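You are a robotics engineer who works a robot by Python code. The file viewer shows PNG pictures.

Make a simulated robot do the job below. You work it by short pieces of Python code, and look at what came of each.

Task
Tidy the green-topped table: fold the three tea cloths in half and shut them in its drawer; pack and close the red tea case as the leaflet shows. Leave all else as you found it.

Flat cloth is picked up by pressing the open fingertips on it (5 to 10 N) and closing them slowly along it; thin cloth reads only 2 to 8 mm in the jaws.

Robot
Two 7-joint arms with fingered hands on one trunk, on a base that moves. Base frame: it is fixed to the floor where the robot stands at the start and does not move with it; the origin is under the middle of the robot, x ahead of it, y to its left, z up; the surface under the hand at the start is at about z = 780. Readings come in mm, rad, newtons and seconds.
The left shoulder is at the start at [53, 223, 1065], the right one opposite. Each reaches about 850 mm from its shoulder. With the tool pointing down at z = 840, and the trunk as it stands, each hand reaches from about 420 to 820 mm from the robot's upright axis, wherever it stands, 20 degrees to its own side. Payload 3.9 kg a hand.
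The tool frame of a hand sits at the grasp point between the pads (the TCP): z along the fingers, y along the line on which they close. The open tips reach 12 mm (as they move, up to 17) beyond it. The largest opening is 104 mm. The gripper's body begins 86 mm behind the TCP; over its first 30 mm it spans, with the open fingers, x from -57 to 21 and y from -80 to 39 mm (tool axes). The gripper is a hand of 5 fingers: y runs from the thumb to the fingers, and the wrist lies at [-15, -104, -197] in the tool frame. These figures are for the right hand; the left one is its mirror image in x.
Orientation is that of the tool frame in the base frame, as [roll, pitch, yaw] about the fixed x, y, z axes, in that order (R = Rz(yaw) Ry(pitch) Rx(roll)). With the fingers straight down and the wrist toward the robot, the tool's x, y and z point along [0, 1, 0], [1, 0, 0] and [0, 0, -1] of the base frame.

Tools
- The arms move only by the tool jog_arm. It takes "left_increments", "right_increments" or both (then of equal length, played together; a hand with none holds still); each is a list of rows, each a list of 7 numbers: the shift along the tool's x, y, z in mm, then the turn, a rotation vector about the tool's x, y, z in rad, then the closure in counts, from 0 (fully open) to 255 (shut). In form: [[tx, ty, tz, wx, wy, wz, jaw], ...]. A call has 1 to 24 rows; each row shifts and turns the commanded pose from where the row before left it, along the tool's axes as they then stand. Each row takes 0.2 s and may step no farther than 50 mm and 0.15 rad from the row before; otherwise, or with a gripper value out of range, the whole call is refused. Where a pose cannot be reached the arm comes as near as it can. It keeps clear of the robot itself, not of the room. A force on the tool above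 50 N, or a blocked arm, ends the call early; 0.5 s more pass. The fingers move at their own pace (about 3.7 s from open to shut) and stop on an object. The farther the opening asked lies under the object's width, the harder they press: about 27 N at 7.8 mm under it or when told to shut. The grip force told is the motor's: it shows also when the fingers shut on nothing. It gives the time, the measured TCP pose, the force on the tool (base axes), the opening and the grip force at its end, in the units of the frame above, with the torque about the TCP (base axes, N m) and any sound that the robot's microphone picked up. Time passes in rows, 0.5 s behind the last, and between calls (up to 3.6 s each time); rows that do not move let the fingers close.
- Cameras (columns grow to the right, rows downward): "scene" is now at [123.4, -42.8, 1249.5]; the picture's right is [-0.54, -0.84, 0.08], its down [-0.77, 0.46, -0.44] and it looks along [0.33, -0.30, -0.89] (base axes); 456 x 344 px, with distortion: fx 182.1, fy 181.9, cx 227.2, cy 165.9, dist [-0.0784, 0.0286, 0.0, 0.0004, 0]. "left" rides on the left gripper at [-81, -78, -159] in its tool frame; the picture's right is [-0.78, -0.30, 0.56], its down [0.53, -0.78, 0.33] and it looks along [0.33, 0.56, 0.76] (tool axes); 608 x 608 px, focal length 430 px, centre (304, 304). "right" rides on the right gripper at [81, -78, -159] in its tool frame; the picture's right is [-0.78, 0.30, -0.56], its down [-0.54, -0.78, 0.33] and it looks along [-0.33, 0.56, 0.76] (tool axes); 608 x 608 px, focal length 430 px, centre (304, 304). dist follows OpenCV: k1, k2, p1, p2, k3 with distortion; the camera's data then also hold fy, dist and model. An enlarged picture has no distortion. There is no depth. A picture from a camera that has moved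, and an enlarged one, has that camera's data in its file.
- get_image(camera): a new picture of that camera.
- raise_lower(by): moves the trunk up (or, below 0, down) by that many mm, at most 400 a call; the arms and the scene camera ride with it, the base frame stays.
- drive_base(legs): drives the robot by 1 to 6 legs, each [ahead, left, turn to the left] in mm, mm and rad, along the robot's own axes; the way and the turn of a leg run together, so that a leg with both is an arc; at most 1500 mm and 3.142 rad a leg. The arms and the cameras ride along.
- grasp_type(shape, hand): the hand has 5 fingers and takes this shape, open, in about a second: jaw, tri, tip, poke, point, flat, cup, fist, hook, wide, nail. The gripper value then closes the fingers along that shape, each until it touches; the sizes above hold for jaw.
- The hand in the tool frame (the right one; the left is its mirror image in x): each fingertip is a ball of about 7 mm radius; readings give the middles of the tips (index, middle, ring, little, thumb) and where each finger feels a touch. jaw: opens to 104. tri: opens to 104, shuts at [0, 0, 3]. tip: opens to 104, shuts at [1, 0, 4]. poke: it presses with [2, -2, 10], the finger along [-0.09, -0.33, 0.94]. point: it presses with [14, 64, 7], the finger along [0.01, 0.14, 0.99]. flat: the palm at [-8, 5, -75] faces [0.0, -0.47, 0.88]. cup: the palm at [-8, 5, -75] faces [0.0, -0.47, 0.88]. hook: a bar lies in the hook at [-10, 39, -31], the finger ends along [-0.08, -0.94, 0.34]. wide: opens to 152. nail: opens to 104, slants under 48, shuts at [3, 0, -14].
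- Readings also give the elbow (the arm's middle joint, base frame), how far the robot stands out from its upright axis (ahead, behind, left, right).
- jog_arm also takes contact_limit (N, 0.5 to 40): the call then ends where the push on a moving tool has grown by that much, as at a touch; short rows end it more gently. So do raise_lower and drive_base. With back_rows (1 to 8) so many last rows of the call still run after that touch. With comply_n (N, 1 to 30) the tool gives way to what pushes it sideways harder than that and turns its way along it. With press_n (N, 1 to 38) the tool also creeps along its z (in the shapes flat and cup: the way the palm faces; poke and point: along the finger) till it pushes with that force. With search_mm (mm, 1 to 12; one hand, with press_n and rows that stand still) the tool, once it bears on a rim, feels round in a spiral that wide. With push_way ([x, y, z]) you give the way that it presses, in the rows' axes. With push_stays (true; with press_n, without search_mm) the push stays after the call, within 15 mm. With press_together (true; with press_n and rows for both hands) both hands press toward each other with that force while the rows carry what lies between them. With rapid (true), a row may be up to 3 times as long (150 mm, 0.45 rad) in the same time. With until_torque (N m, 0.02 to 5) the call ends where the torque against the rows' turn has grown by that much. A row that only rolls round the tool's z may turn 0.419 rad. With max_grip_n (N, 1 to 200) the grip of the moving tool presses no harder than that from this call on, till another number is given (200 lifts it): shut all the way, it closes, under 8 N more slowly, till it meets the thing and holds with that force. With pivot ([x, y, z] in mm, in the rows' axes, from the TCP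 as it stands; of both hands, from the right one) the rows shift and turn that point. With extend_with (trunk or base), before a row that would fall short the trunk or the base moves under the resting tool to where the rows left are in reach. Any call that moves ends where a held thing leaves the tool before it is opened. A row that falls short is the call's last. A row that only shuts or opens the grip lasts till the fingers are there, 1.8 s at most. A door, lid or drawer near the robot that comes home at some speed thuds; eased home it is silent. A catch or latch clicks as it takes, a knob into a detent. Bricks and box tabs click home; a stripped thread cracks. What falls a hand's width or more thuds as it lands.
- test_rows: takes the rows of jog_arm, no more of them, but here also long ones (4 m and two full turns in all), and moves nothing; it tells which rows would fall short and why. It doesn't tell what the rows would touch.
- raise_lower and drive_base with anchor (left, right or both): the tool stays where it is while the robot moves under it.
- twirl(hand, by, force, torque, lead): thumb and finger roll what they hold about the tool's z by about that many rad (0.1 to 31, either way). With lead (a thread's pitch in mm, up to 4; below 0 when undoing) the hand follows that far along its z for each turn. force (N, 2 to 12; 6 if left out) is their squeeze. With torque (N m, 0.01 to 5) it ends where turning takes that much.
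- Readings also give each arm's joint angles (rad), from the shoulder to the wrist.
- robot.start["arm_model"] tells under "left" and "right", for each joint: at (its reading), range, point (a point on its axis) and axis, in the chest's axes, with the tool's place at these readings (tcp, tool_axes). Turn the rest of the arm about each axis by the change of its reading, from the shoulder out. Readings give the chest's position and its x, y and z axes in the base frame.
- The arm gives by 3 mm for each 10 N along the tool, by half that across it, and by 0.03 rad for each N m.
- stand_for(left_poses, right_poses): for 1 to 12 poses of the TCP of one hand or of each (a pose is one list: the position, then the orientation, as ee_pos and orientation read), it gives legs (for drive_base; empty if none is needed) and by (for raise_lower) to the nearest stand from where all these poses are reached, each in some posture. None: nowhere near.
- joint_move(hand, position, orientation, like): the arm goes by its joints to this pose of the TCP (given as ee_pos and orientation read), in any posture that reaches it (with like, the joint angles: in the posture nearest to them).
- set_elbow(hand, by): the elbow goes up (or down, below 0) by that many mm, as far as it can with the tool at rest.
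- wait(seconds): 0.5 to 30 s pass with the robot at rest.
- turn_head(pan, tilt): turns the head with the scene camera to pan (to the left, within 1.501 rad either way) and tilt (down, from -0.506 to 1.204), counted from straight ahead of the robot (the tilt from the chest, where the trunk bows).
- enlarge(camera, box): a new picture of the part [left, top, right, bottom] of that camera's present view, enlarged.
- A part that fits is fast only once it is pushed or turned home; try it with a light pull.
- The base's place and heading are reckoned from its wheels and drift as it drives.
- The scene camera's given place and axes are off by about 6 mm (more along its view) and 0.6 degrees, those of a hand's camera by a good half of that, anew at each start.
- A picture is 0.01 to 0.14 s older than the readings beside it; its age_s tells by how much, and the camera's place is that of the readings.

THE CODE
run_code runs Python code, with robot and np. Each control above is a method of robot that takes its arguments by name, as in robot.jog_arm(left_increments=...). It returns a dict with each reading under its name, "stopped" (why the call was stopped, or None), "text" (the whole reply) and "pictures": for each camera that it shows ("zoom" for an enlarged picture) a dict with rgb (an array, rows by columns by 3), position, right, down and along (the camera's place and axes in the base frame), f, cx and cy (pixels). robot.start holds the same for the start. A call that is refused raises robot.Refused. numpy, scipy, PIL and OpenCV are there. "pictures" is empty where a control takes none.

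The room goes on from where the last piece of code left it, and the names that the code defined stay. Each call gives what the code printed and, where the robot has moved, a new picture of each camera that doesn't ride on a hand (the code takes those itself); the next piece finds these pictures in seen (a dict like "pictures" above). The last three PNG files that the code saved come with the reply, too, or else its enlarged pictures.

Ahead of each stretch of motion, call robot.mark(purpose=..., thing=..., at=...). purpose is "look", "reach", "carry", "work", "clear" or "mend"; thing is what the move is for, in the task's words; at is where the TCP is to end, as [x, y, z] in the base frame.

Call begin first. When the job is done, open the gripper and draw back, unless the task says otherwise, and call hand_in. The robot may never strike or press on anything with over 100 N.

Request:
begin()

```text
The code runs in /workdir/runs/start0.
clock: 0.0
left_ee_pos: [472.9, -58.2, 1090.9]
left_orientation: [3.142, -0.002, 1.571]
left_contact_force: [0.0, 0.0, 0.0]
left_ft_torque: [0.0, 0.0, 0.0]
left_grip_width: 103.7
left_grasp_force: 0.1
left_shape: jaw
left_fingertips: [[-5.8, 58.1, 3.4], [12.2, 59.2, 4.2], [27.9, 60.7, 0.1], [42.8, 56.6, -19.2], [0.6, -58.6, 1.6]]
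left_joint angles: [2.21, 0.152, -1.415, 1.599, -1.723, 1.703, -1.717]
left_elbow: [340.0, 253.0, 1221.0]
right_ee_pos: [273.5, -419.6, 966.9]
right_orientation: [3.142, -0.002, 1.571]
right_contact_force: [0.0, 0.0, 0.0]
right_ft_torque: [0.0, 0.0, 0.0]
right_grip_width: 103.7
right_grasp_force: 0.2
right_shape: jaw
right_fingertips: [[6.0, 58.3, 3.5], [-11.0, 58.9, 3.7], [-28.1, 59.3, 0.7], [-43.4, 56.9, -19.5], [0.3, -58.2, 2.5]]
right_joint angles: [-0.161, 1.035, 1.223, 2.424, 1.515, -1.925, 0.361]
right_elbow: [13.0, -514.0, 919.0]
trunk travel left (down, up): [-187.0, 204.0]
robot x, y, heading: [-0.7, 2.5, -0.003]
stands out: [550.0, 420.0, 310.0, 580.0]
chest position: [13.6, -2.2, 1070.1]
chest axes: [[0.9888, 0.0003, -0.149], [0.0, 1.0, 0.0021], [0.149, -0.0021, 0.9888]]
head pan, tilt: [-0.576, 0.986]
at 0 s; pictures: scene
```

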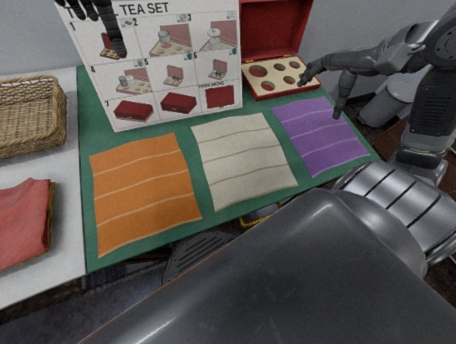

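```python
import json
from PIL import Image
print(robot.start.keys())
print(robot.start['text'])
print(robot.start['arm_model'])
for k,v in robot.start['pictures'].items():
    print(k,{a:(b if a!='rgb' else b.shape) for a,b in v.items()})
def save(p,name,scale=1):
    im=Image.fromarray(p['rgb'])
    if scale!=1: im=im.resize((int(im.width*scale),int(im.height*scale)),Image.LANCZOS)
    im.save(name)
r=robot.get_image(camera='left'); save(r['pictures']['left'],'l.png')
r=robot.get_image(camera='right'); save(r['pictures']['right'],'r.png')
r=robot.enlarge(camera='scene',box=[60,0,260,140]); print(r['text']); save(r['pictures']['zoom'],'z.png')
print({a:(b if a!='rgb' else b.shape) for a,b in r['pictures']['zoom'].items()})
```

```text
dict_keys(['stopped', 'text', 'clock', 'left_ee_pos', 'left_orientation', 'left_contact_force', 'left_ft_torque', 'left_grip_width', 'left_grasp_force', 'left_shape', 'left_fingertips', 'left_joint angles', 'left_elbow', 'right_ee_pos', 'right_orientation', 'right_contact_force', 'right_ft_torque', 'right_grip_width', 'right_grasp_force', 'right_shape', 'right_fingertips', 'right_joint angles', 'right_elbow', 'trunk travel left (down, up)', 'robot x, y, heading', 'stands out', 'chest position', 'chest axes', 'head pan, tilt', 'pictures', 'arm_model'])
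clock: 0.0
left_ee_pos: [472.9, -58.2, 1090.9]
left_orientation: [3.142, -0.002, 1.571]
left_contact_force: [0.0, 0.0, 0.0]
left_ft_torque: [0.0, 0.0, 0.0]
left_grip_width: 103.7
left_grasp_force: 0.1
left_shape: jaw
left_fingertips: [[-5.8, 58.1, 3.4], [12.2, 59.2, 4.2], [27.9, 60.7, 0.1], [42.8, 56.6, -19.2], [0.6, -58.6, 1.6]]
left_joint angles: [2.21, 0.152, -1.415, 1.599, -1.723, 1.703, -1.717]
left_elbow: [340.0, 253.0, 1221.0]
right_ee_pos: [273.5, -419.6, 966.9]
right_orientation: [3.142, -0.002, 1.571]
right_contact_force: [0.0, 0.0, 0.0]
right_ft_torque: [0.0, 0.0, 0.0]
right_grip_width: 103.7
right_grasp_force: 0.2
right_shape: jaw
right_fingertips: [[6.0, 58.3, 3.5], [-11.0, 58.9, 3.7], [-28.1, 59.3, 0.7], [-43.4, 56.9, -19.5], [0.3, -58.2, 2.5]]
right_joint angles: [-0.161, 1.035, 1.223, 2.424, 1.515, -1.925, 0.361]
right_elbow: [13.0, -514.0, 919.0]
trunk travel left (down, up): [-187.0, 204.0]
robot x, y, heading: [-0.7, 2.5, -0.003]
stands out: [550.0, 420.0, 310.0, 580.0]
chest position: [13.6, -2.2, 1070.1]
chest axes: [[0.9888, 0.0003, -0.149], [0.0, 1.0, 0.0021], [0.149, -0.0021, 0.9888]]
head pan, tilt: [-0.576, 0.986]
{'left': {'at': [2.20941, 0.15219, -1.41616, 1.59837, -1.72281, 1.70379, -1.71688], 'range': [[-1.15192, 2.96706], [-0.40143, 2.56563], [-2.56563, 2.56563], [0.03491, 2.51327], [-2.86234, 2.86234], [-2.00713, 2.00713], [-3.00197, 3.00197]], 'point': [[39.4, 155.8, 0.2], [39.4, 225.3, 0.1], [117.4, 240.3, 58.0], [299.9, 255.7, 197.4], [316.3, 163.4, 228.6], [317.6, -38.1, 269.4], [356.9, -38.3, 230.9]], 'axis': [[-0.0003, -1.0, 0.0021], [-0.5965, 0.0018, 0.8026], [-0.7934, -0.1525, -0.5893], [0.6081, -0.1541, -0.7788], [-0.0061, 0.98, -0.1987], [0.6926, 0.1475, 0.7061], [-0.7141, 0.0021, 0.7001]], 'slides': [False, False, False, False,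 False, False, False], 'tcp': [450.3, -53.7, 90.0], 'tool_axes': [[0.0001, 1.0, -0.0029], [0.9888, 0.0003, 0.149], [0.149, -0.0029, -0.9888]]}, 'right': {'at': [-0.15987, 1.03533, 1.22295, 2.42356, 1.51547, -1.92492, 0.36128], 'range': [[-1.15192, 2.96706], [-0.40143, 2.56563], [-2.56563, 2.56563], [0.03491, 2.51327], [-2.86234, 2.86234], [-2.00713, 2.00713], [-3.00197, 3.00197]], 'point': [[39.3, -151.3, 0.9], [39.3, -220.8, 1.0], [31.3, -305.5, -48.3], [22.0, -512.5, -148.5], [63.4, -498.7, -59.9], [138.8, -430.1, 118.7], [178.1, -430.2, 80.1]], 'axis': [[-0.0003, -1.0, 0.0021], [-0.9873, 0.0006, 0.1586], [-0.0812, -0.8611, -0.502], [-0.8818, -0.1727, 0.4389], [0.3668, 0.3339, 0.8683], [0.2473, -0.9348, 0.255], [0.7139, -0.0021, -0.7002]], 'slides': [False, False, False, False, False, False, False], 'tcp': [271.4, -415.6, -60.9], 'tool_axes': [[0.0002, 1.0, -0.0028], [0.9889, 0.0002, 0.1488], [0.1488, -0.0028, -0.9889]]}}
scene {'position': array([ 123.4,  -42.8, 1249.5]), 'right': array([-0.5391, -0.8385,  0.0795]), 'down': array([-0.7736,  0.4557, -0.4404]), 'along': array([ 0.3331, -0.2989, -0.8943]), 'f': 182.1, 'cx': 227.2, 'cy': 165.9, 'fy': 181.9, 'dist': array([-0.0784,  0.0286,  0.    ,  0.0004,  0.    ]), 'model': 'radial', 'age_s': 0.014, 'rgb': (344, 456, 3)}
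right {'position': array([ 194.7, -338.6, 1125.4]), 'right': array([ 0.2965, -0.7775,  0.5545]), 'down': array([-0.7773, -0.5338, -0.3328]), 'along': array([ 0.5548, -0.3323, -0.7627]), 'f': 430.4, 'cx': 304.0, 'cy': 304.0, 'age_s': 0.039, 'rgb': (608, 608, 3)}
left {'position': array([ 394.7, -139.5, 1249.3]), 'right': array([-0.297 , -0.7748, -0.558 ]), 'down': array([-0.7769,  0.5359, -0.3305]), 'along': array([ 0.5551,  0.3354, -0.7612]), 'f': 430.4, 'cx': 304.0, 'cy': 304.0, 'age_s': 0.04, 'rgb': (608, 608, 3)}
2.16 times; it has an f, cx and cy of its own
{'position': array([ 123.4,  -42.8, 1249.5]), 'right': array([-0.5391, -0.8385,  0.0795]), 'down': array([-0.7736,  0.4557, -0.4404]), 'along': array([ 0.3331, -0.2989, -0.8943]), 'f': 393.2, 'cx': 381.6, 'cy': 390.5, 'age_s': 0.014, 'rgb': (347, 456, 3)}
at 0 s; pictures: l.png, r.png, z.png
```

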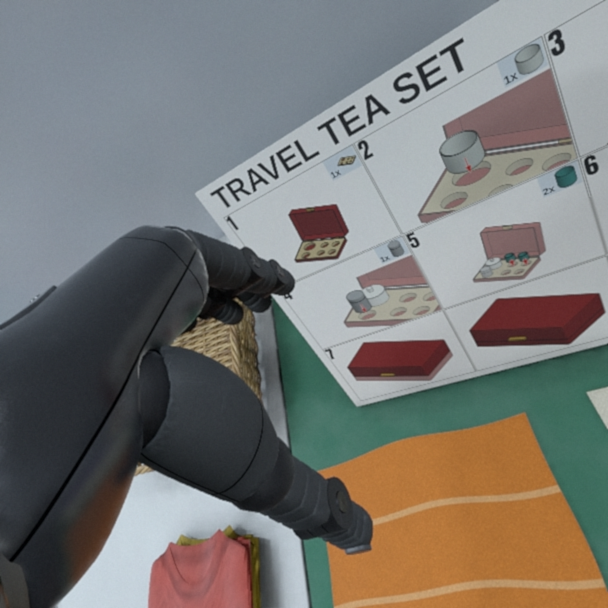

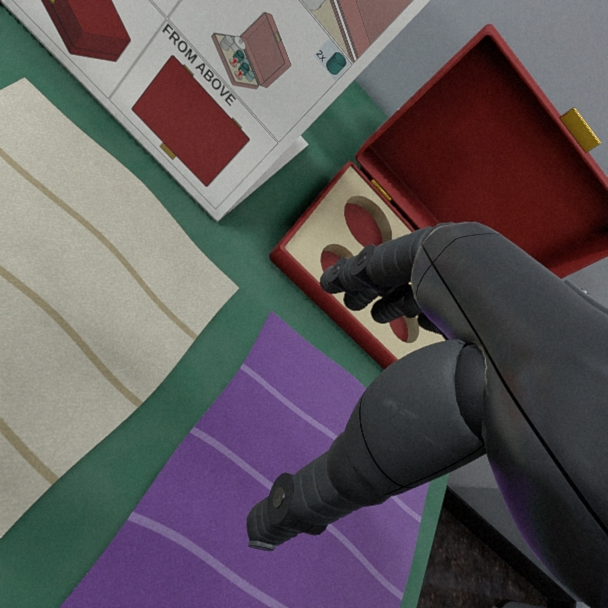

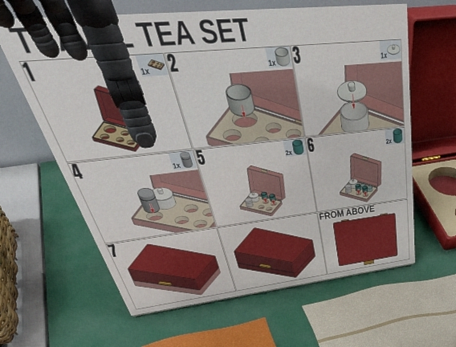

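```python
def zoom(cam,box,name,scale=2):
    r=robot.enlarge(camera=cam,box=box); p=r['pictures']['zoom']; save(p,name,scale); return p
zoom('scene',[125,10,245,70],'z1.png')
zoom('scene',[85,55,245,105],'z2.png')
zoom('left',[300,20,608,330],'z3.png',1.5)
```

```text
at 0 s; pictures: z1.png, z2.png, z3.png
```

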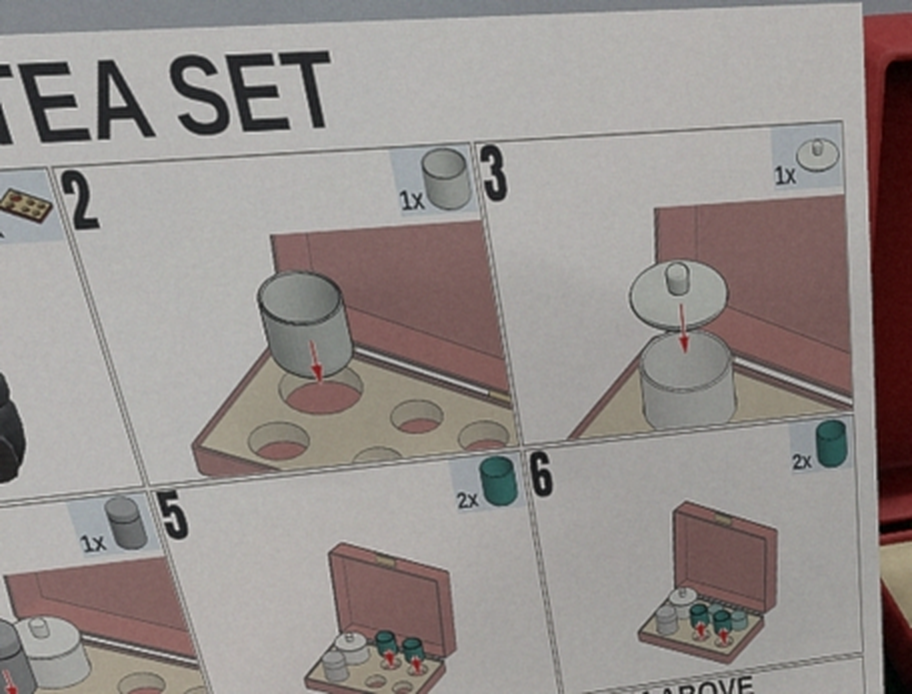

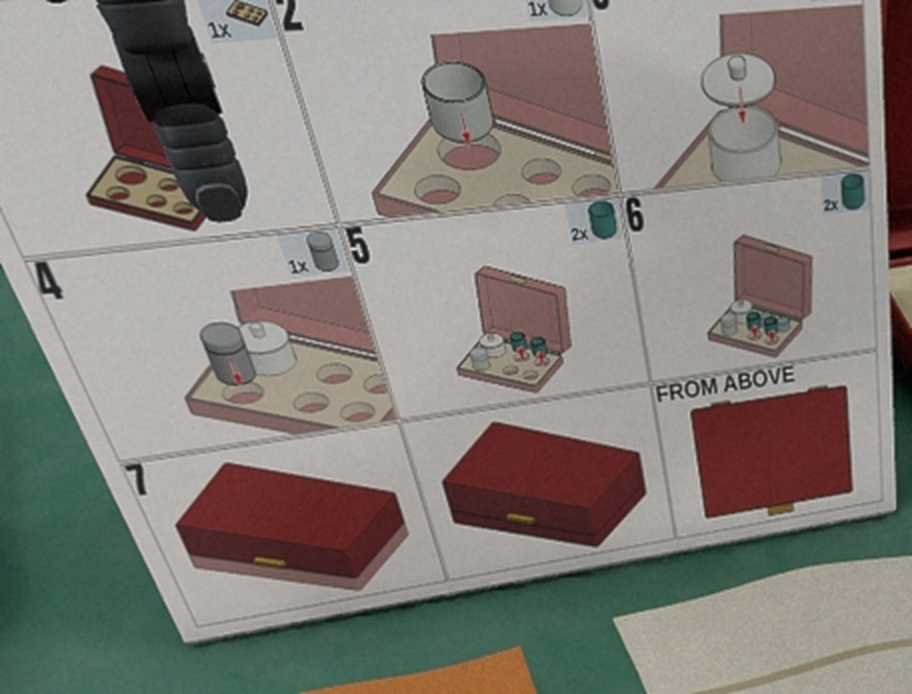

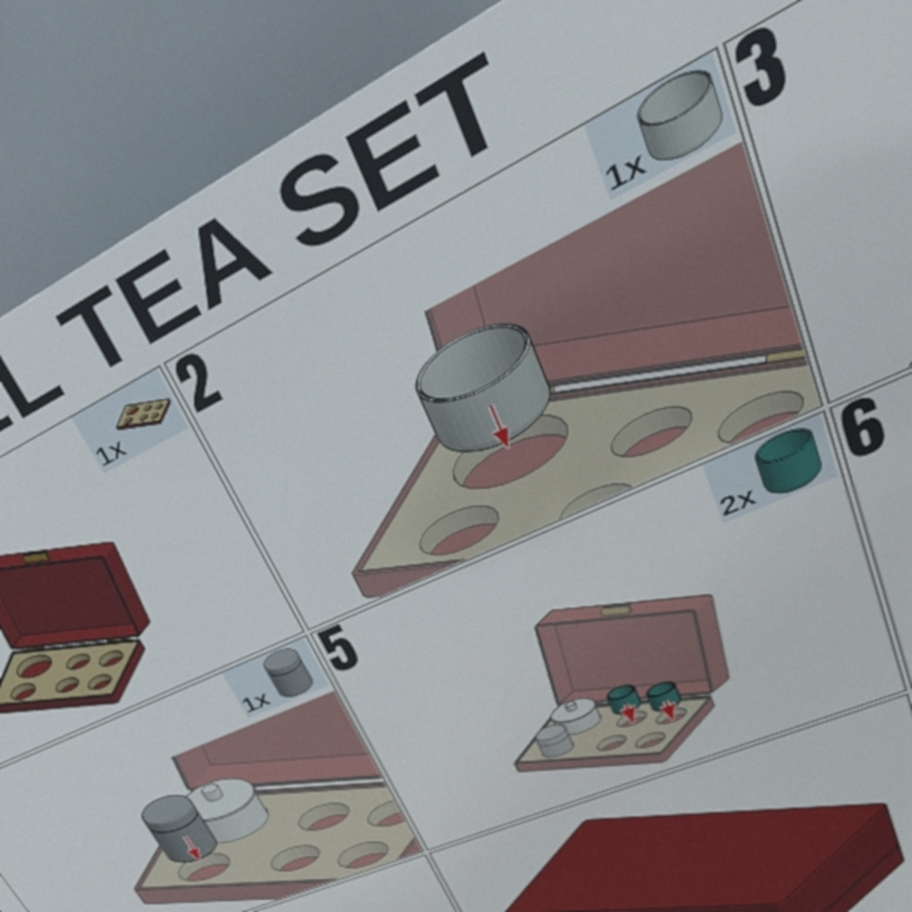

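```python
import cv2
from scipy.spatial.transform import Rotation as Rot
def ray(p,u,v):
    if 'dist' in p and p['dist'] is not None:
        K=np.array([[p['f'],0,p['cx']],[0,p.get('fy',p['f']),p['cy']],[0,0,1]])
        q=cv2.undistortPointsIter(np.array([[[u,v]]],float),K,np.array(p['dist'],float),None,None,(cv2.TERM_CRITERIA_COUNT|cv2.TERM_CRITERIA_EPS,50,1e-9))[0,0]
    else: q=[(u-p['cx'])/p['f'],(v-p['cy'])/p['f']]
    d=q[0]*np.array(p['right'])+q[1]*np.array(p['down'])+np.array(p['along'])
    return d/np.linalg.norm(d)
def hit(p,u,v,z):
    d=ray(p,u,v); o=np.array(p['position']); return o+d*(z-o[2])/d[2]
def proj(p,X):
    X=np.array(X,float)-p['position']; x=X@p['right']/(X@p['along']); y=X@p['down']/(X@p['along'])
    if 'dist' in p:
        k1,k2,p1,p2,k3=p['dist']; r2=x*x+y*y; s=1+k1*r2+k2*r2*r2+k3*r2**3
        x,y=x*s+2*p1*x*y+p2*(r2+2*x*x), y*s+p1*(r2+2*y*y)+2*p2*x*y
    return np.array([p['f']*x+p['cx'],p.get('fy',p['f'])*y+p['cy']])
def tri(obs):
    A=np.zeros((3,3));b=np.zeros(3)
    for p,u,v in obs:
        d=ray(p,u,v);M=np.eye(3)-np.outer(d,d);A+=M;b+=M@p['position']
    X=np.linalg.solve(A,b)
    return X,[round(float(np.linalg.norm(np.cross(X-p['position'],ray(p,u,v)))),1) for p,u,v in obs]
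np.set_printoptions(precision=1,suppress=True)
S0=robot.start['pictures']['scene']
L0=robot.get_image(camera='left')['pictures']['left']; R0=robot.get_image(camera='right')['pictures']['right']
save(S0,'s0.png',2.5)
print(tri([(S0,174,131),(L0,526,413)]))
print(tri([(S0,261,112),(R0,238,290)]))
print(tri([(S0,270,107),(R0,272,312)]))
robot.mark(purpose='look',thing='tea set parts',at=[273,-420,967])
r=robot.turn_head(pan=-1.2,tilt=0.6)
S1=robot.get_image(camera='scene')['pictures']['scene']; save(S1,'s1.png',2.5)
```

```text
(array([ 475.1, -115. ,  796.1]), [4.4, 4.4])
(array([ 419.9, -421.2,  772.1]), [0.4, 0.4])
(array([ 418.8, -461.2,  776.7]), [0.9, 0.9])
at 1 s; pictures: scene, s0.png, s1.png
```

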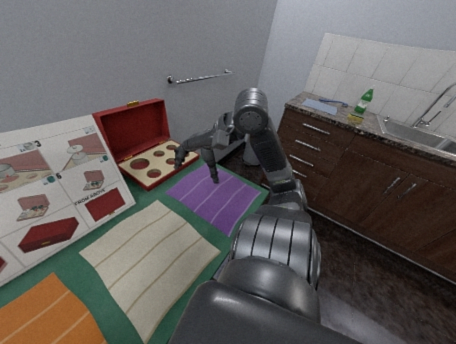

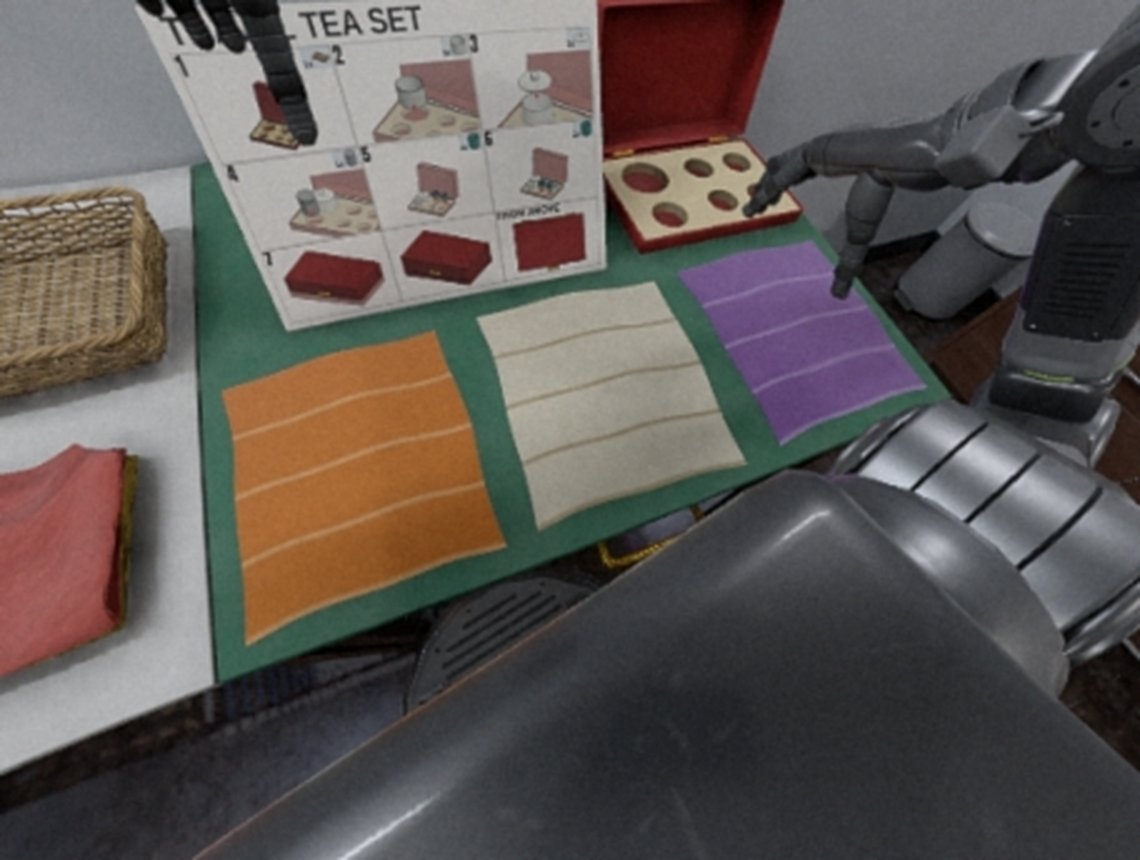

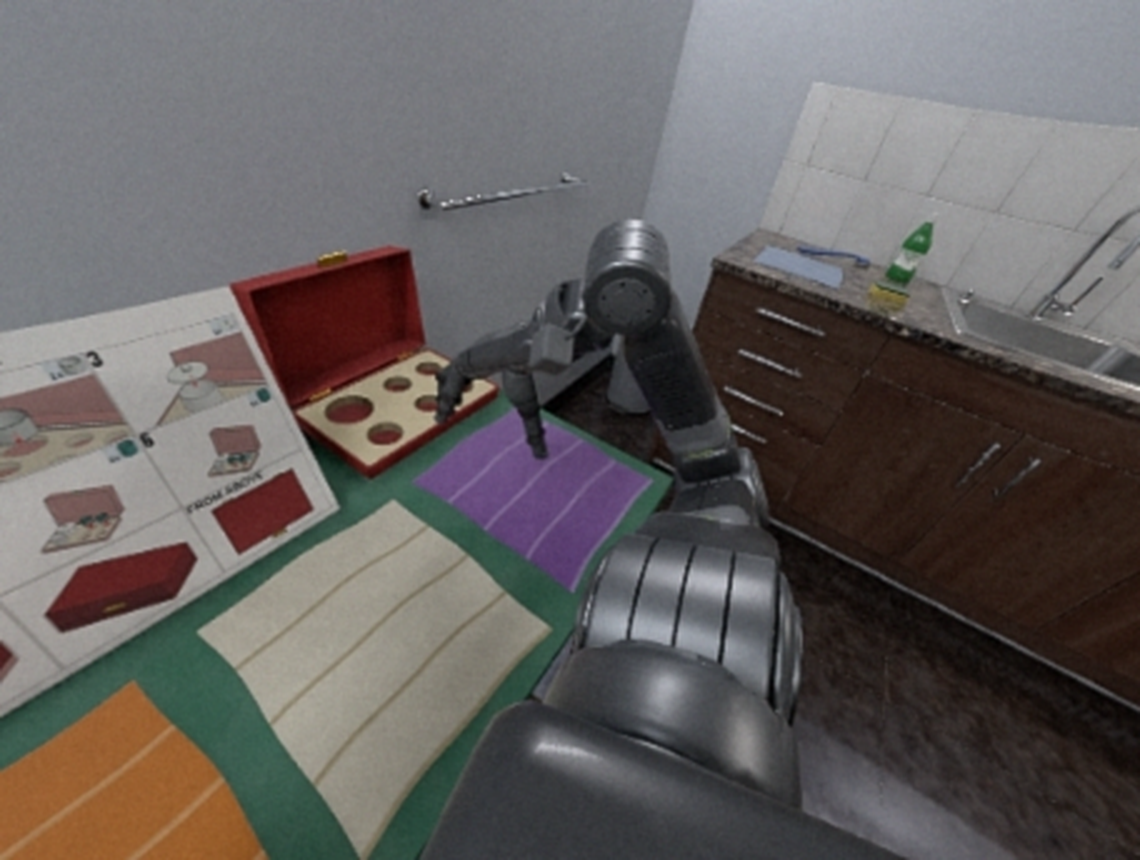

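```python
r=robot.turn_head(pan=0.75,tilt=0.6)
S2=robot.get_image(camera='scene')['pictures']['scene']; save(S2,'s2.png',2.5)
for n,pts in dict(tab=[(218,683),(193,167),(950,399),(757,142)],orange=[(222,390),(435,331),(506,547),(247,643)],white=[(477,318),(655,282),(746,464),(538,529)],purple=[(678,271),(812,241),(926,388),(781,443)],leaf=[(287,331),(606,268)],handle=[(606,565),(700,520)]).items():
    print(n,[hit(S0,u/2.5,v/2.5,780) for u,v in pts])
```

```text
tab [array([233.6, 210.3, 780. ]), array([947.3,  68.4, 780. ]), array([  58.8, -652.4,  780. ]), array([ 589.5, -797.7,  780. ])]
orange [array([527.9, 127.6, 780. ]), array([ 480.6, -119.4,  780. ]), array([205.3, -65.6, 780. ]), array([252.1, 179.4, 780. ])]
white [array([ 472.8, -173.8,  780. ]), array([ 409.8, -415.5,  780. ]), array([ 141.4, -342.1,  780. ]), array([ 204. , -102.4,  780. ])]
purple [array([ 410.5, -458.3,  780. ]), array([ 359.2, -695.5,  780. ]), array([  87.9, -635.5,  780. ]), array([ 138.2, -397.9,  780. ])]
leaf [array([572. ,  37.9, 780. ]), array([ 463.7, -369.4,  780. ])]
handle [array([ 137. , -141.6,  780. ]), array([ 120.7, -253.9,  780. ])]
at 4 s; pictures: scene, s2.png
```

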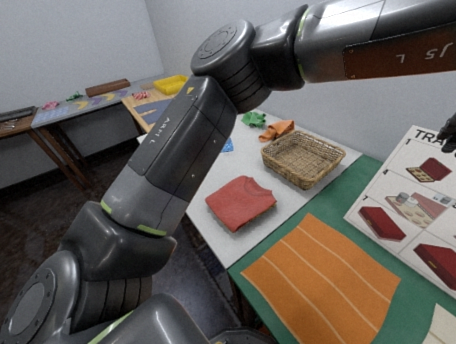

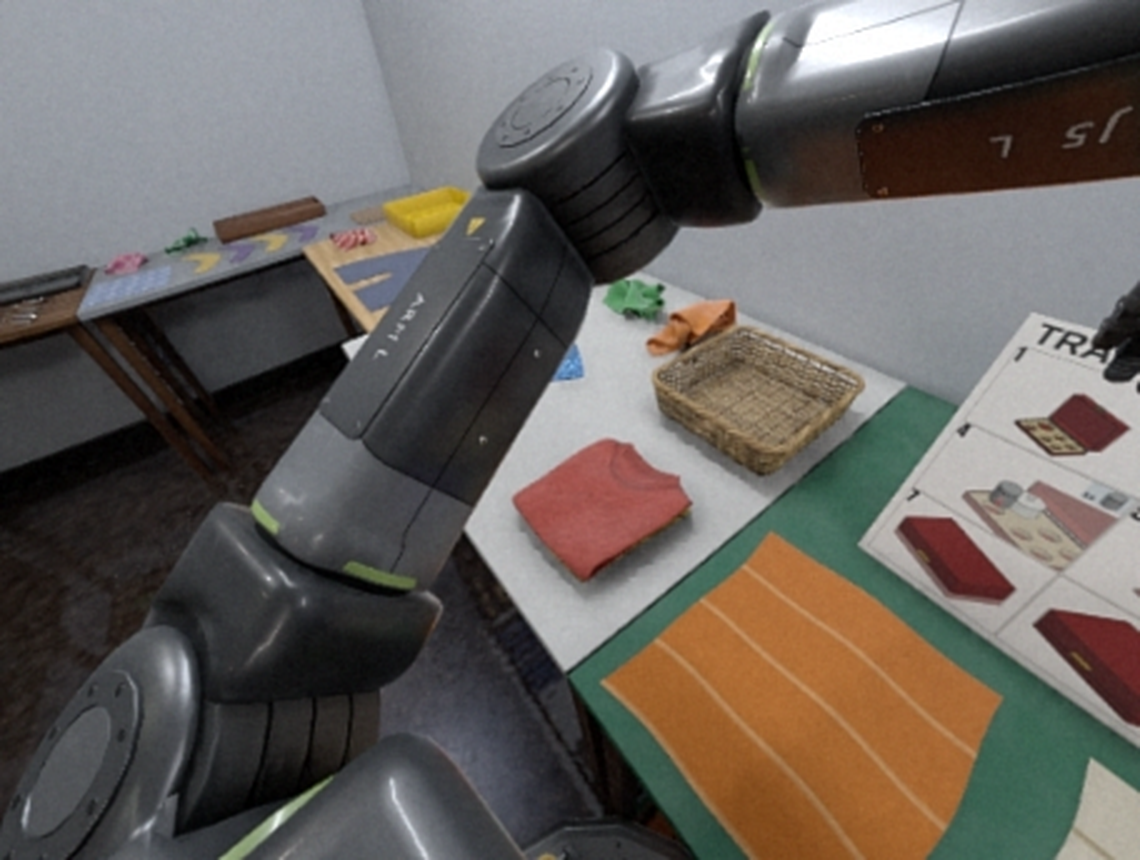

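```python
zoom('scene',[0,60,110,150],'z1.png')
zoom('scene',[90,50,200,140],'z2.png')
zoom('scene',[200,90,360,210],'z3.png')
```

```text
at 4 s; pictures: z1.png, z2.png, z3.png
```

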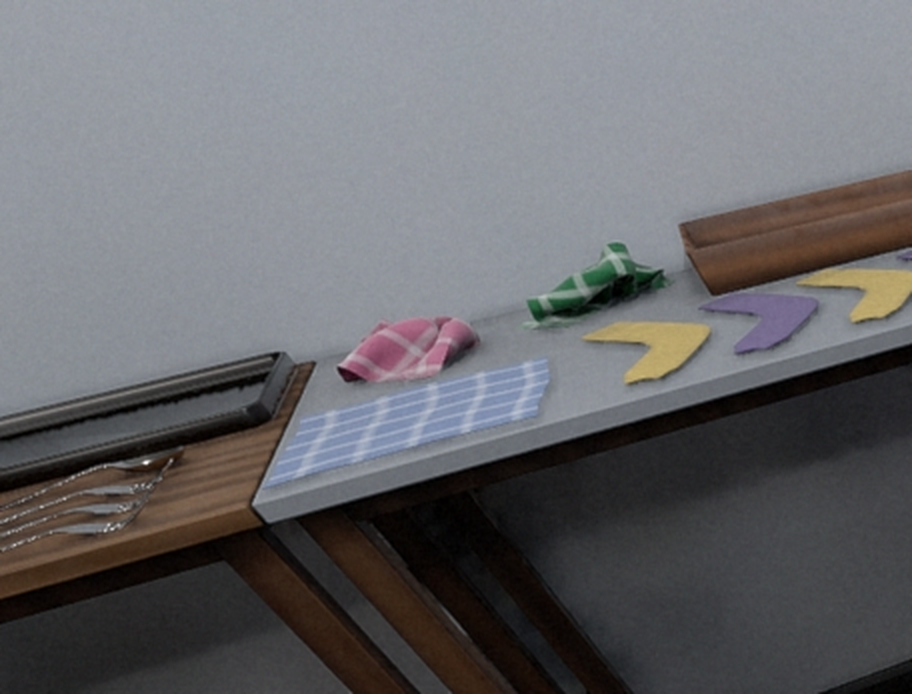

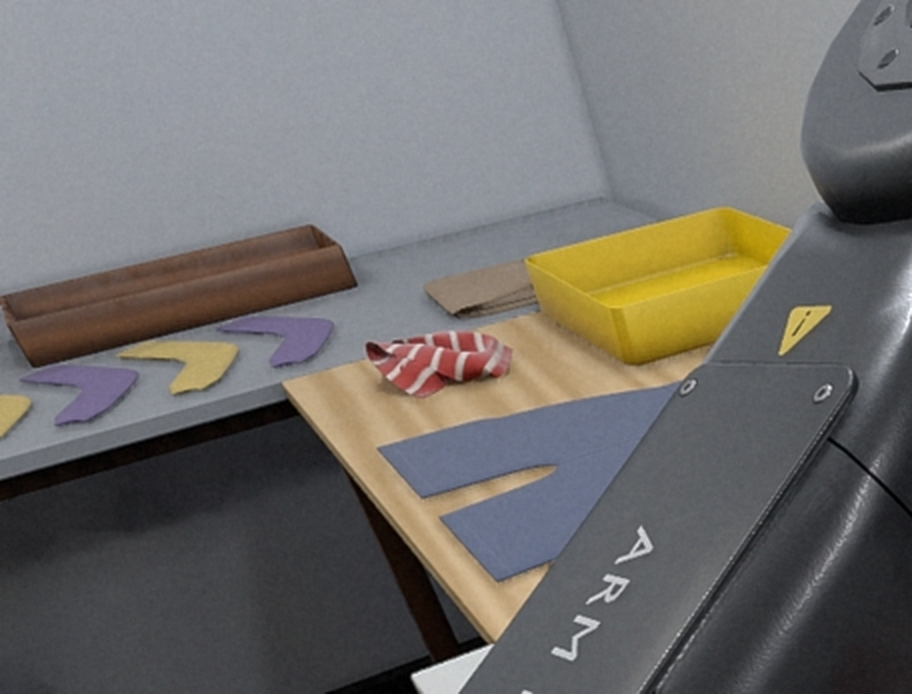

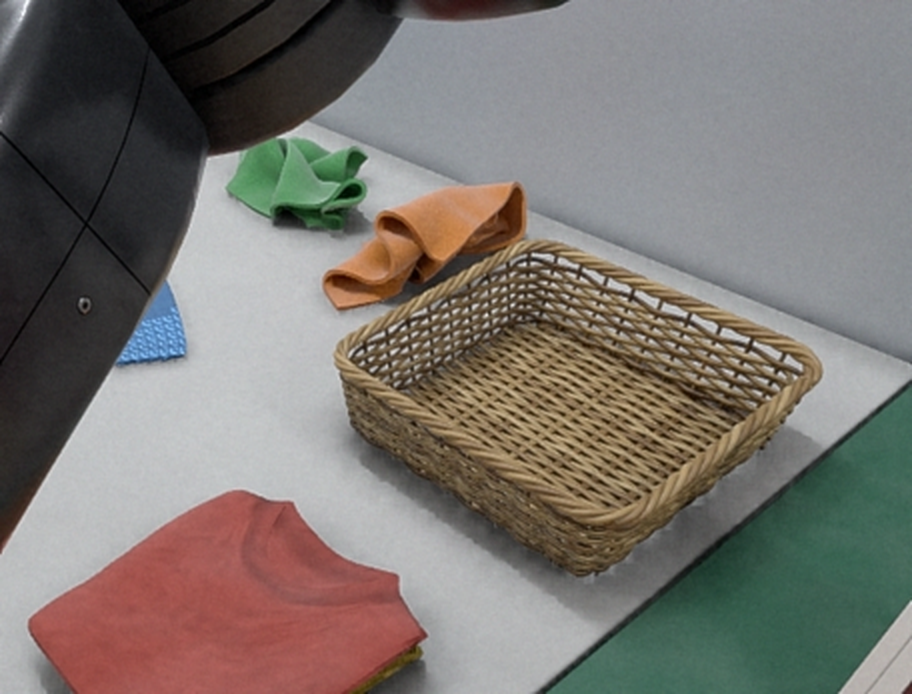

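```python
robot.mark(purpose='reach',thing='drawer of the green-topped table',at=[-300,-560,967])
# arc: backwards and to the right while turning -0.2
th=-0.2
tgt=np.array([-440.,-105.])
# chord of an arc leg = R(th/2)*[ahead,left]*sinc
c,s=np.cos(th/2),np.sin(th/2)
leg=np.array([[c,s],[-s,c]])@tgt
r=robot.drive_base(legs=[[float(leg[0]),float(leg[1]),th]])
print(r['text'])
r=robot.turn_head(pan=0,tilt=0.75)
S3=robot.get_image(camera='scene')['pictures']['scene']; save(S3,'s3.png',2.5)
```

```text
clock: 6.9
left_ee_pos: [7.6, -258.4, 1091.3]
left_orientation: [3.142, -0.002, 1.368]
left_contact_force: [-0.1, 0.0, 0.1]
left_ft_torque: [0.01, 0.0, 0.0]
left_grip_width: 103.7
left_grasp_force: 0.0
left_shape: jaw
left_fingertips: [[-5.8, 58.1, 3.4], [12.2, 59.2, 4.2], [27.9, 60.7, 0.1], [42.8, 56.6, -19.2], [0.6, -58.6, 1.6]]
left_joint angles: [2.21, 0.15, -1.415, 1.597, -1.723, 1.705, -1.717]
left_elbow: [-60.0, 73.0, 1221.0]
right_ee_pos: [-260.0, -572.1, 967.0]
right_orientation: [3.142, -0.002, 1.368]
right_contact_force: [0.0, -0.3, 0.2]
right_ft_torque: [0.03, 0.0, 0.01]
right_grip_width: 103.7
right_grasp_force: 0.0
right_shape: jaw
right_fingertips: [[6.0, 58.3, 3.5], [-11.0, 58.9, 3.7], [-28.1, 59.3, 0.7], [-43.4, 56.9, -19.5], [0.3, -58.2, 2.5]]
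right_joint angles: [-0.161, 1.035, 1.222, 2.423, 1.515, -1.925, 0.361]
right_elbow: [-534.0, -613.0, 919.0]
trunk travel left (down, up): [-188.0, 204.0]
robot x, y, heading: [-443.6, -101.2, -0.202]
stands out: [550.0, 420.0, 310.0, 580.0]
chest position: [-430.7, -110.9, 1070.1]
chest axes: [[0.9687, -0.1988, -0.1485], [0.2013, 0.9795, 0.0021], [0.145, -0.0319, 0.9889]]
head pan, tilt: [0.75, 0.6]
at 8 s; pictures: scene, s3.png
```

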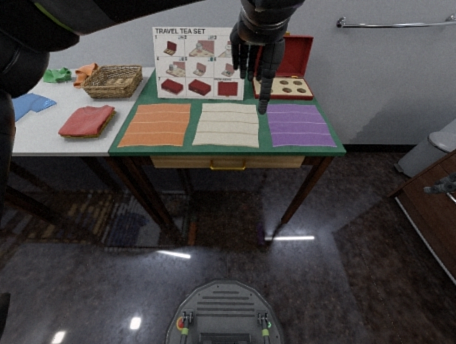

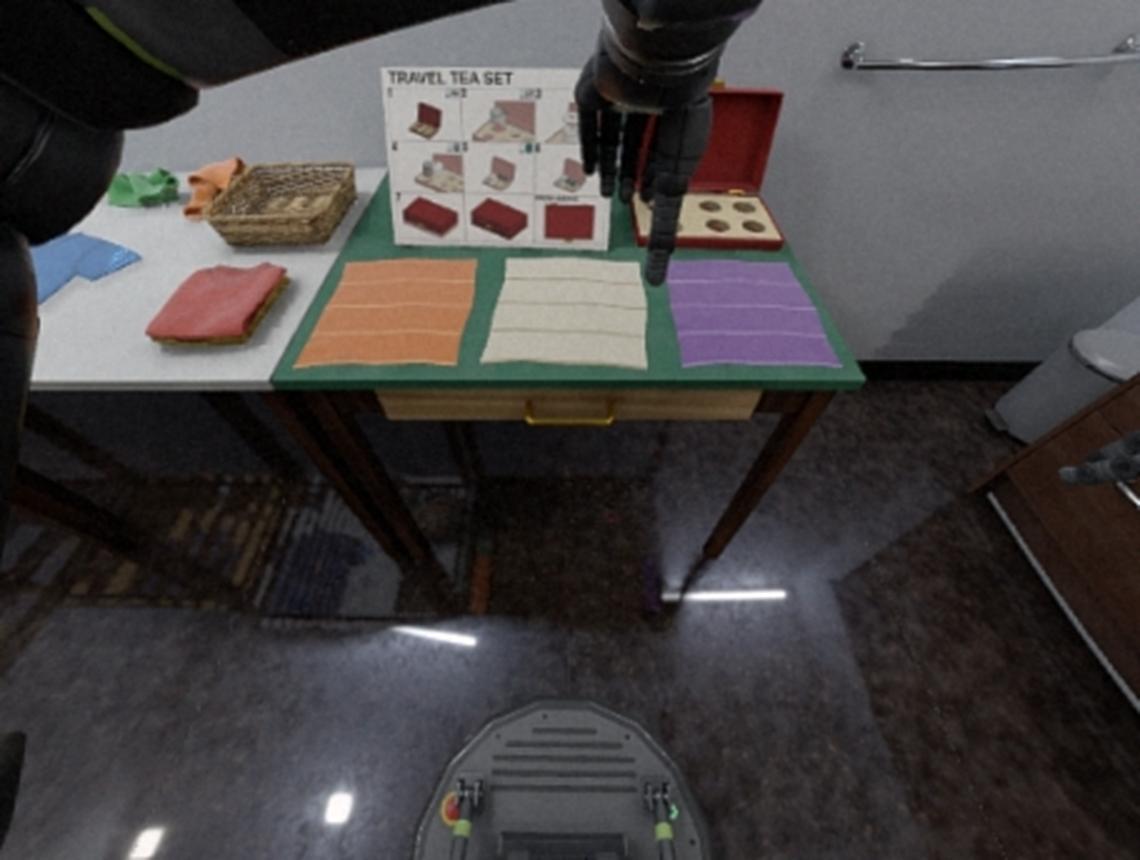

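```python
Z1=zoom('scene',[190,135,266,192],'z1.png')
Z2=zoom('scene',[105,90,350,200],'z2.png',2.5)
print({k:v for k,v in S3.items() if k!='rgb'})
for n,pts in dict(tab=[(273,380),(865,379)],orange=[(346,262),(477,260),(456,365),(296,367)],white=[(507,258),(639,262),(646,368),(481,362)],purple=[(668,261),(787,262),(841,367),(682,365)]).items():
    print(n,[hit(S3,u/2.5,v/2.5,780) for u,v in pts])
R1=robot.get_image(camera='right')['pictures']['right'];L1=robot.get_image(camera='left')['pictures']['left']
im=np.hstack([L1['rgb'],R1['rgb']]);Image.fromarray(im).save('lr.png')
```

```text
{'position': array([-295.4, -139.1, 1264.7]), 'right': array([-0.2, -1. , -0. ]), 'down': array([-0.8,  0.2, -0.6]), 'along': array([ 0.6, -0.1, -0.8]), 'f': 182.1, 'cx': 227.2, 'cy': 165.9, 'fy': 181.9, 'dist': array([-0.1,  0. ,  0. ,  0. ,  0. ]), 'model': 'radial', 'age_s': 0.041}
tab [array([236.7, 203.7, 780. ]), array([  58.5, -663.9,  780. ])]
orange [array([536.4, 126.9, 780. ]), array([ 483.9, -122.3,  780. ]), array([209.2, -70.5, 780. ]), array([257.7, 173.1, 780. ])]
white [array([ 478.2, -178.9,  780. ]), array([ 414.1, -420.2,  780. ]), array([ 145.1, -346.9,  780. ]), array([ 207.7, -108. ,  780. ])]
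purple [array([ 406.9, -475.3,  780. ]), array([ 362.7, -701.3,  780. ]), array([  88.4, -641.5,  780. ]), array([ 140.3, -402. ,  780. ])]
at 8 s; pictures: z1.png, z2.png, lr.png
```

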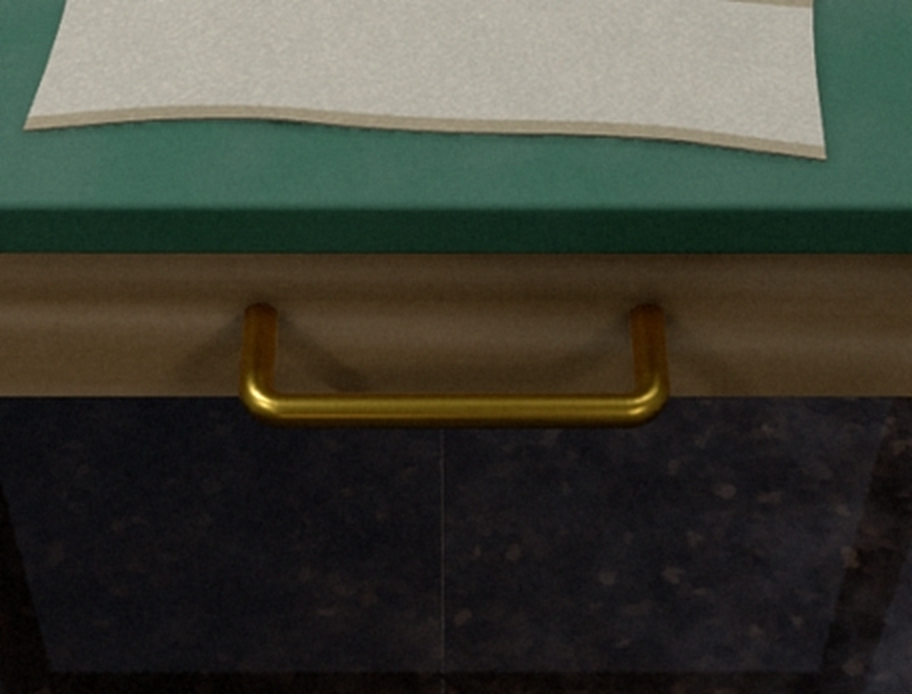

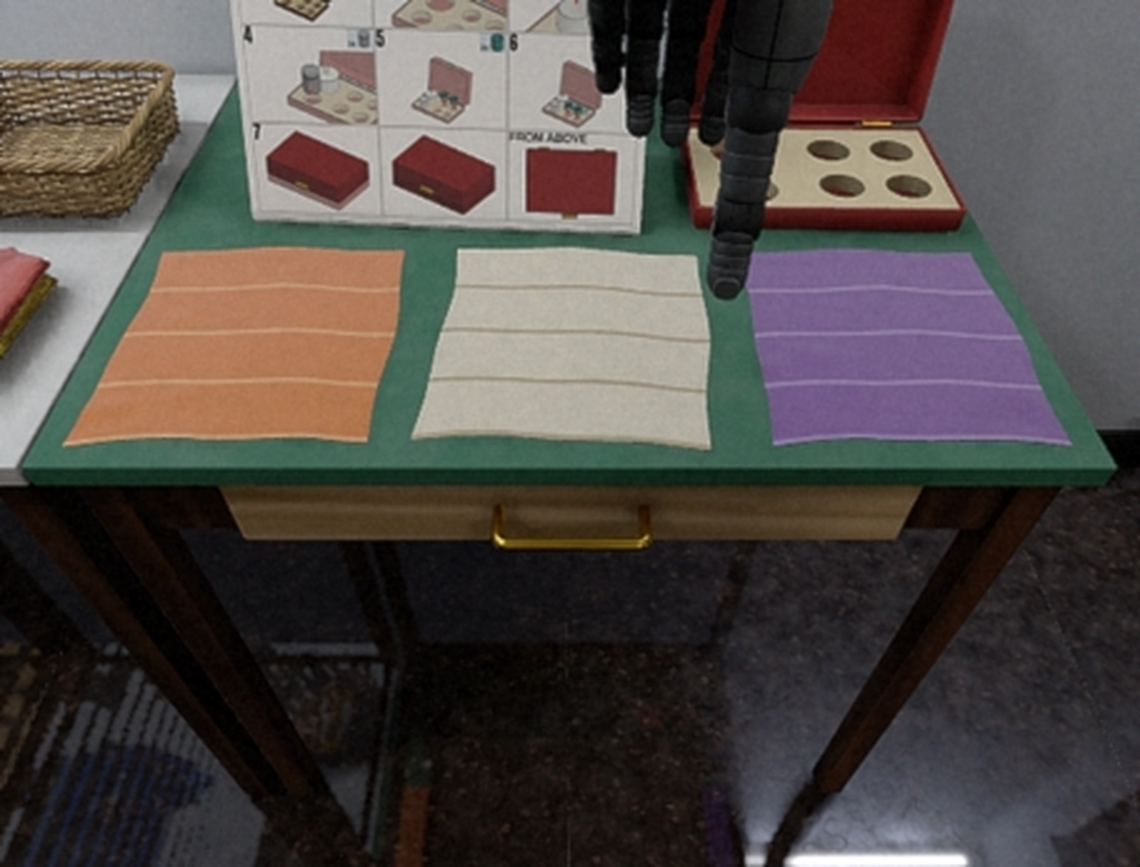

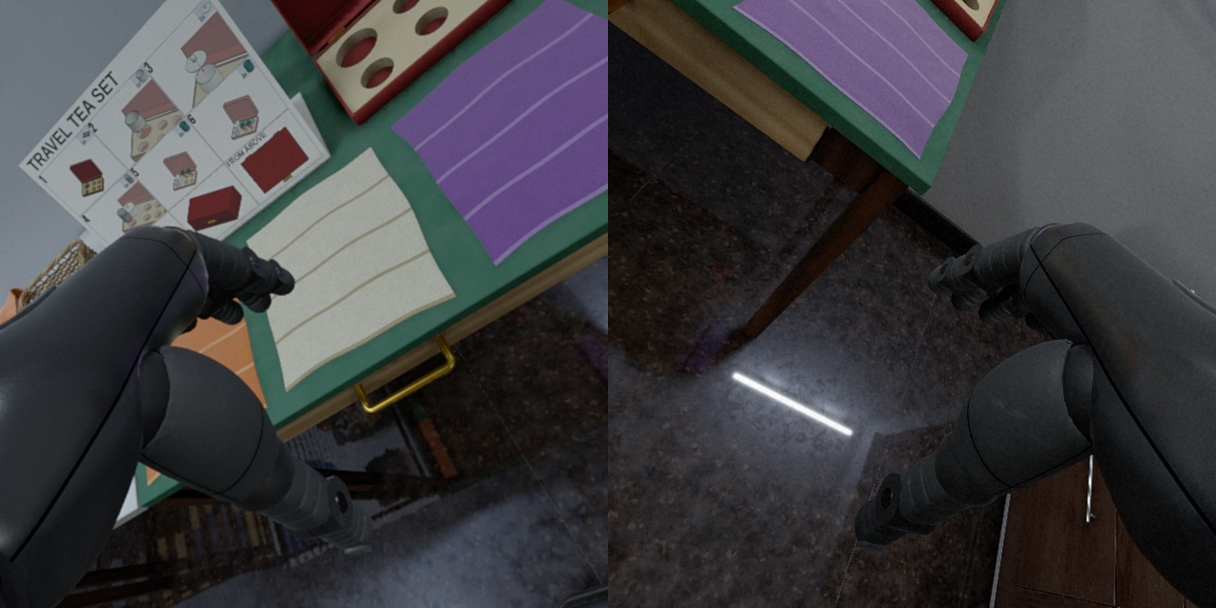

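```python
np.set_printoptions(precision=1,suppress=True,linewidth=160)
TH=-0.2026; O=np.array([236.7,203.7,0]); RT=Rot.from_euler('z',TH).as_matrix()
toT=lambda X:RT.T@(np.array(X,float)-O)
toB=lambda t:RT@np.array(t,float)+O
ZL=zoom('left',[340,310,470,440],'z1.png',1.5)
ZR=zoom('right',[0,0,330,220],'z2.png',1.5)
print(toT(tri([(Z1,258/2,405/2),(L1,368,409)])[0]),tri([(Z1,258/2,405/2),(L1,368,409)])[1])
print(toT(tri([(Z1,650/2,405/2),(L1,452,364)])[0]),tri([(Z1,650/2,405/2),(L1,452,364)])[1])
for a,b in [((261,312),(359,387)),((646,312),(439,339))]:
    X,e=tri([(Z1,a[0]/2,a[1]/2),(L1,*b)]);print('post',toT(X),e)
for a,b in [((413,437),(285,390)),((710,448),(455,295)),((697,256),(371,148)),((773,444),(496,264))]:
    X,e=tri([(Z2,a[0]/2.5,a[1]/2.5),(L1,*b)]);print('cloth',toT(X),e)
for a,b in [((896,539),(806-608,160)),((1116,466),(929-608,187)),((1072,444),(921-608,158)),((773,444),(733-608,8))]:
    X,e=tri([(Z2,a[0]/2.5,a[1]/2.5),(R1,*b)]);print('R',toT(X),e)
print('robot',toT([-443.6,-101.2,0]))
```

```text
[ -25.4 -379.3  715.1] [2.9, 2.9]
[ -26.7 -504.9  715.8] [2.6, 2.6]
post [   6.2 -380.5  722. ] [1.1, 1.1]
post [   9.4 -506.1  718.5] [1.9, 1.9]
cloth [  22.2 -312.8  794.9] [3.3, 3.3]
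cloth [  17.6 -556.   784.8] [2.5, 2.5]
cloth [ 280.7 -569.4  794.2] [3.8, 3.8]
cloth [  26.6 -610.1  779.8] [2.2, 2.2]
R [  28.8 -755.6  653.5] [4.6, 4.6]
R [  10.9 -896.5  770.9] [2.4, 2.4]
R [  35.4 -868.5  775.2] [4.8, 4.8]
R [  32.9 -614.6  773.8] [1.4, 1.4]
robot [-605.  -435.6    0. ]
at 8 s; pictures: z1.png, z2.png
```

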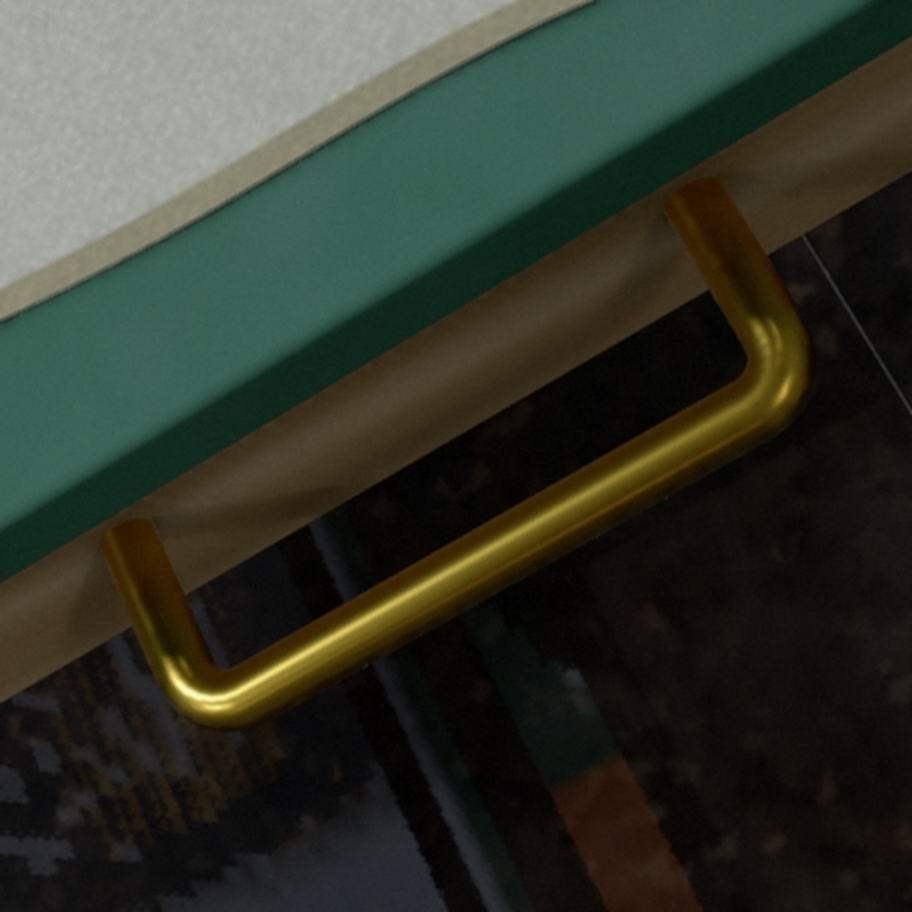

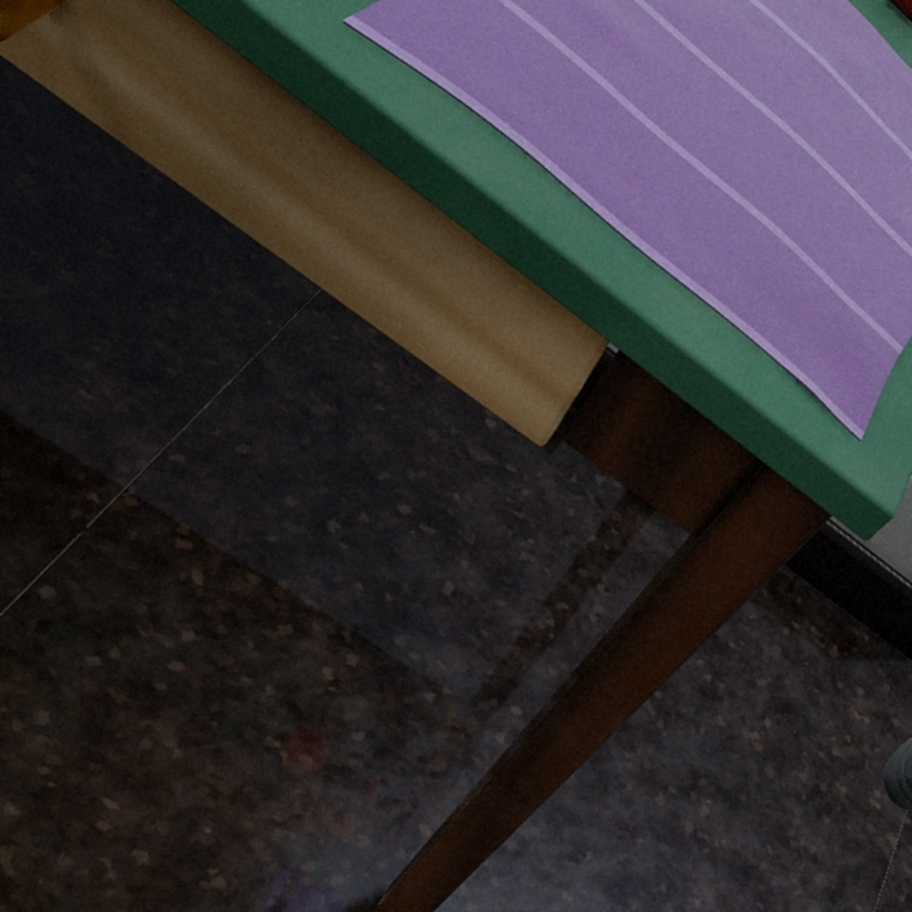

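```python
from scipy.spatial.transform import Slerp
ST={'r':r}
def keep(r):
    ST['r']=r; return r
def pose(h,r=None):
    r=r or ST['r']
    return np.array(r[h+'_ee_pos'],float),Rot.from_euler('xyz',r[h+'_orientation']).as_matrix()
RD=np.array([[0,1,0],[1,0,0],[0,0,-1.]]).T
def RTool(yaw=0,tilt=0,roll=0):
    # table frame: yaw (deg, left +), tilt (deg, fingers swing forward from straight down), roll about the forward axis
    return RT@Rot.from_euler('z',yaw,degrees=True).as_matrix()@Rot.from_euler('x',roll,degrees=True).as_matrix()@Rot.from_euler('y',-tilt,degrees=True).as_matrix()@RD
def p6(t,R): return [float(x) for x in toB(t)]+[float(x) for x in Rot.from_matrix(R).as_euler('xyz')]
def rows_from(poses,jaws):
    rows=[]
    for (p0,R0_),(p1,R1_),j in zip(poses[:-1],poses[1:],jaws):
        rows.append([float(x) for x in R0_.T@(p1-p0)]+[float(x) for x in Rot.from_matrix(R0_.T@R1_).as_rotvec()]+[int(round(j))])
    return rows
def show(r,hands=('left','right')):
    print('stopped:',r['stopped'],'t',r['clock'],'base',toT(list(r['robot x, y, heading'][:2])+[0])[:2],round(r['robot x, y, heading'][2]-TH,3),'chest',toT(r['chest position']))
    for h in hands:
        p,R=pose(h,r)
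        print(' ',h,'T',toT(p),'z',np.round(RT.T@R[:,2],2).tolist(),'y',np.round(RT.T@R[:,1],2).tolist(),'F',RT.T@np.array(r[h+'_contact_force']),'w',r[h+'_grip_width'],'g',r[h+'_grasp_force'],'elb',toT(r[h+'_elbow']),'q',r[h+'_joint angles'])
    known=set(robot.start.keys())
    for l in r['text'].split('\n'):
        if l.split(':')[0] not in known: print('  >',l)
for h in ('left','right'):
  for yaw in (0,):
    for tilt in (35,50):
        R=RTool(yaw,tilt)
        ps=[p6([a,-442,710],R) for a in (-22,-180,-350)]
        print(h,tilt,robot.stand_for(**{h+'_poses':ps})['text'])
```

```text
left 35 legs: [[-75.0, -75.0, 0.0]]
by: 0.0
left 50 legs: [[0.0, -150.0, 0.0]]
by: 0.0
right 35 legs: [[-75.0, 75.0, 0.0]]
by: 0.0
right 50 legs: [[0.0, 150.0, 0.0]]
by: 0.0
at 8 s; pictures: scene
```

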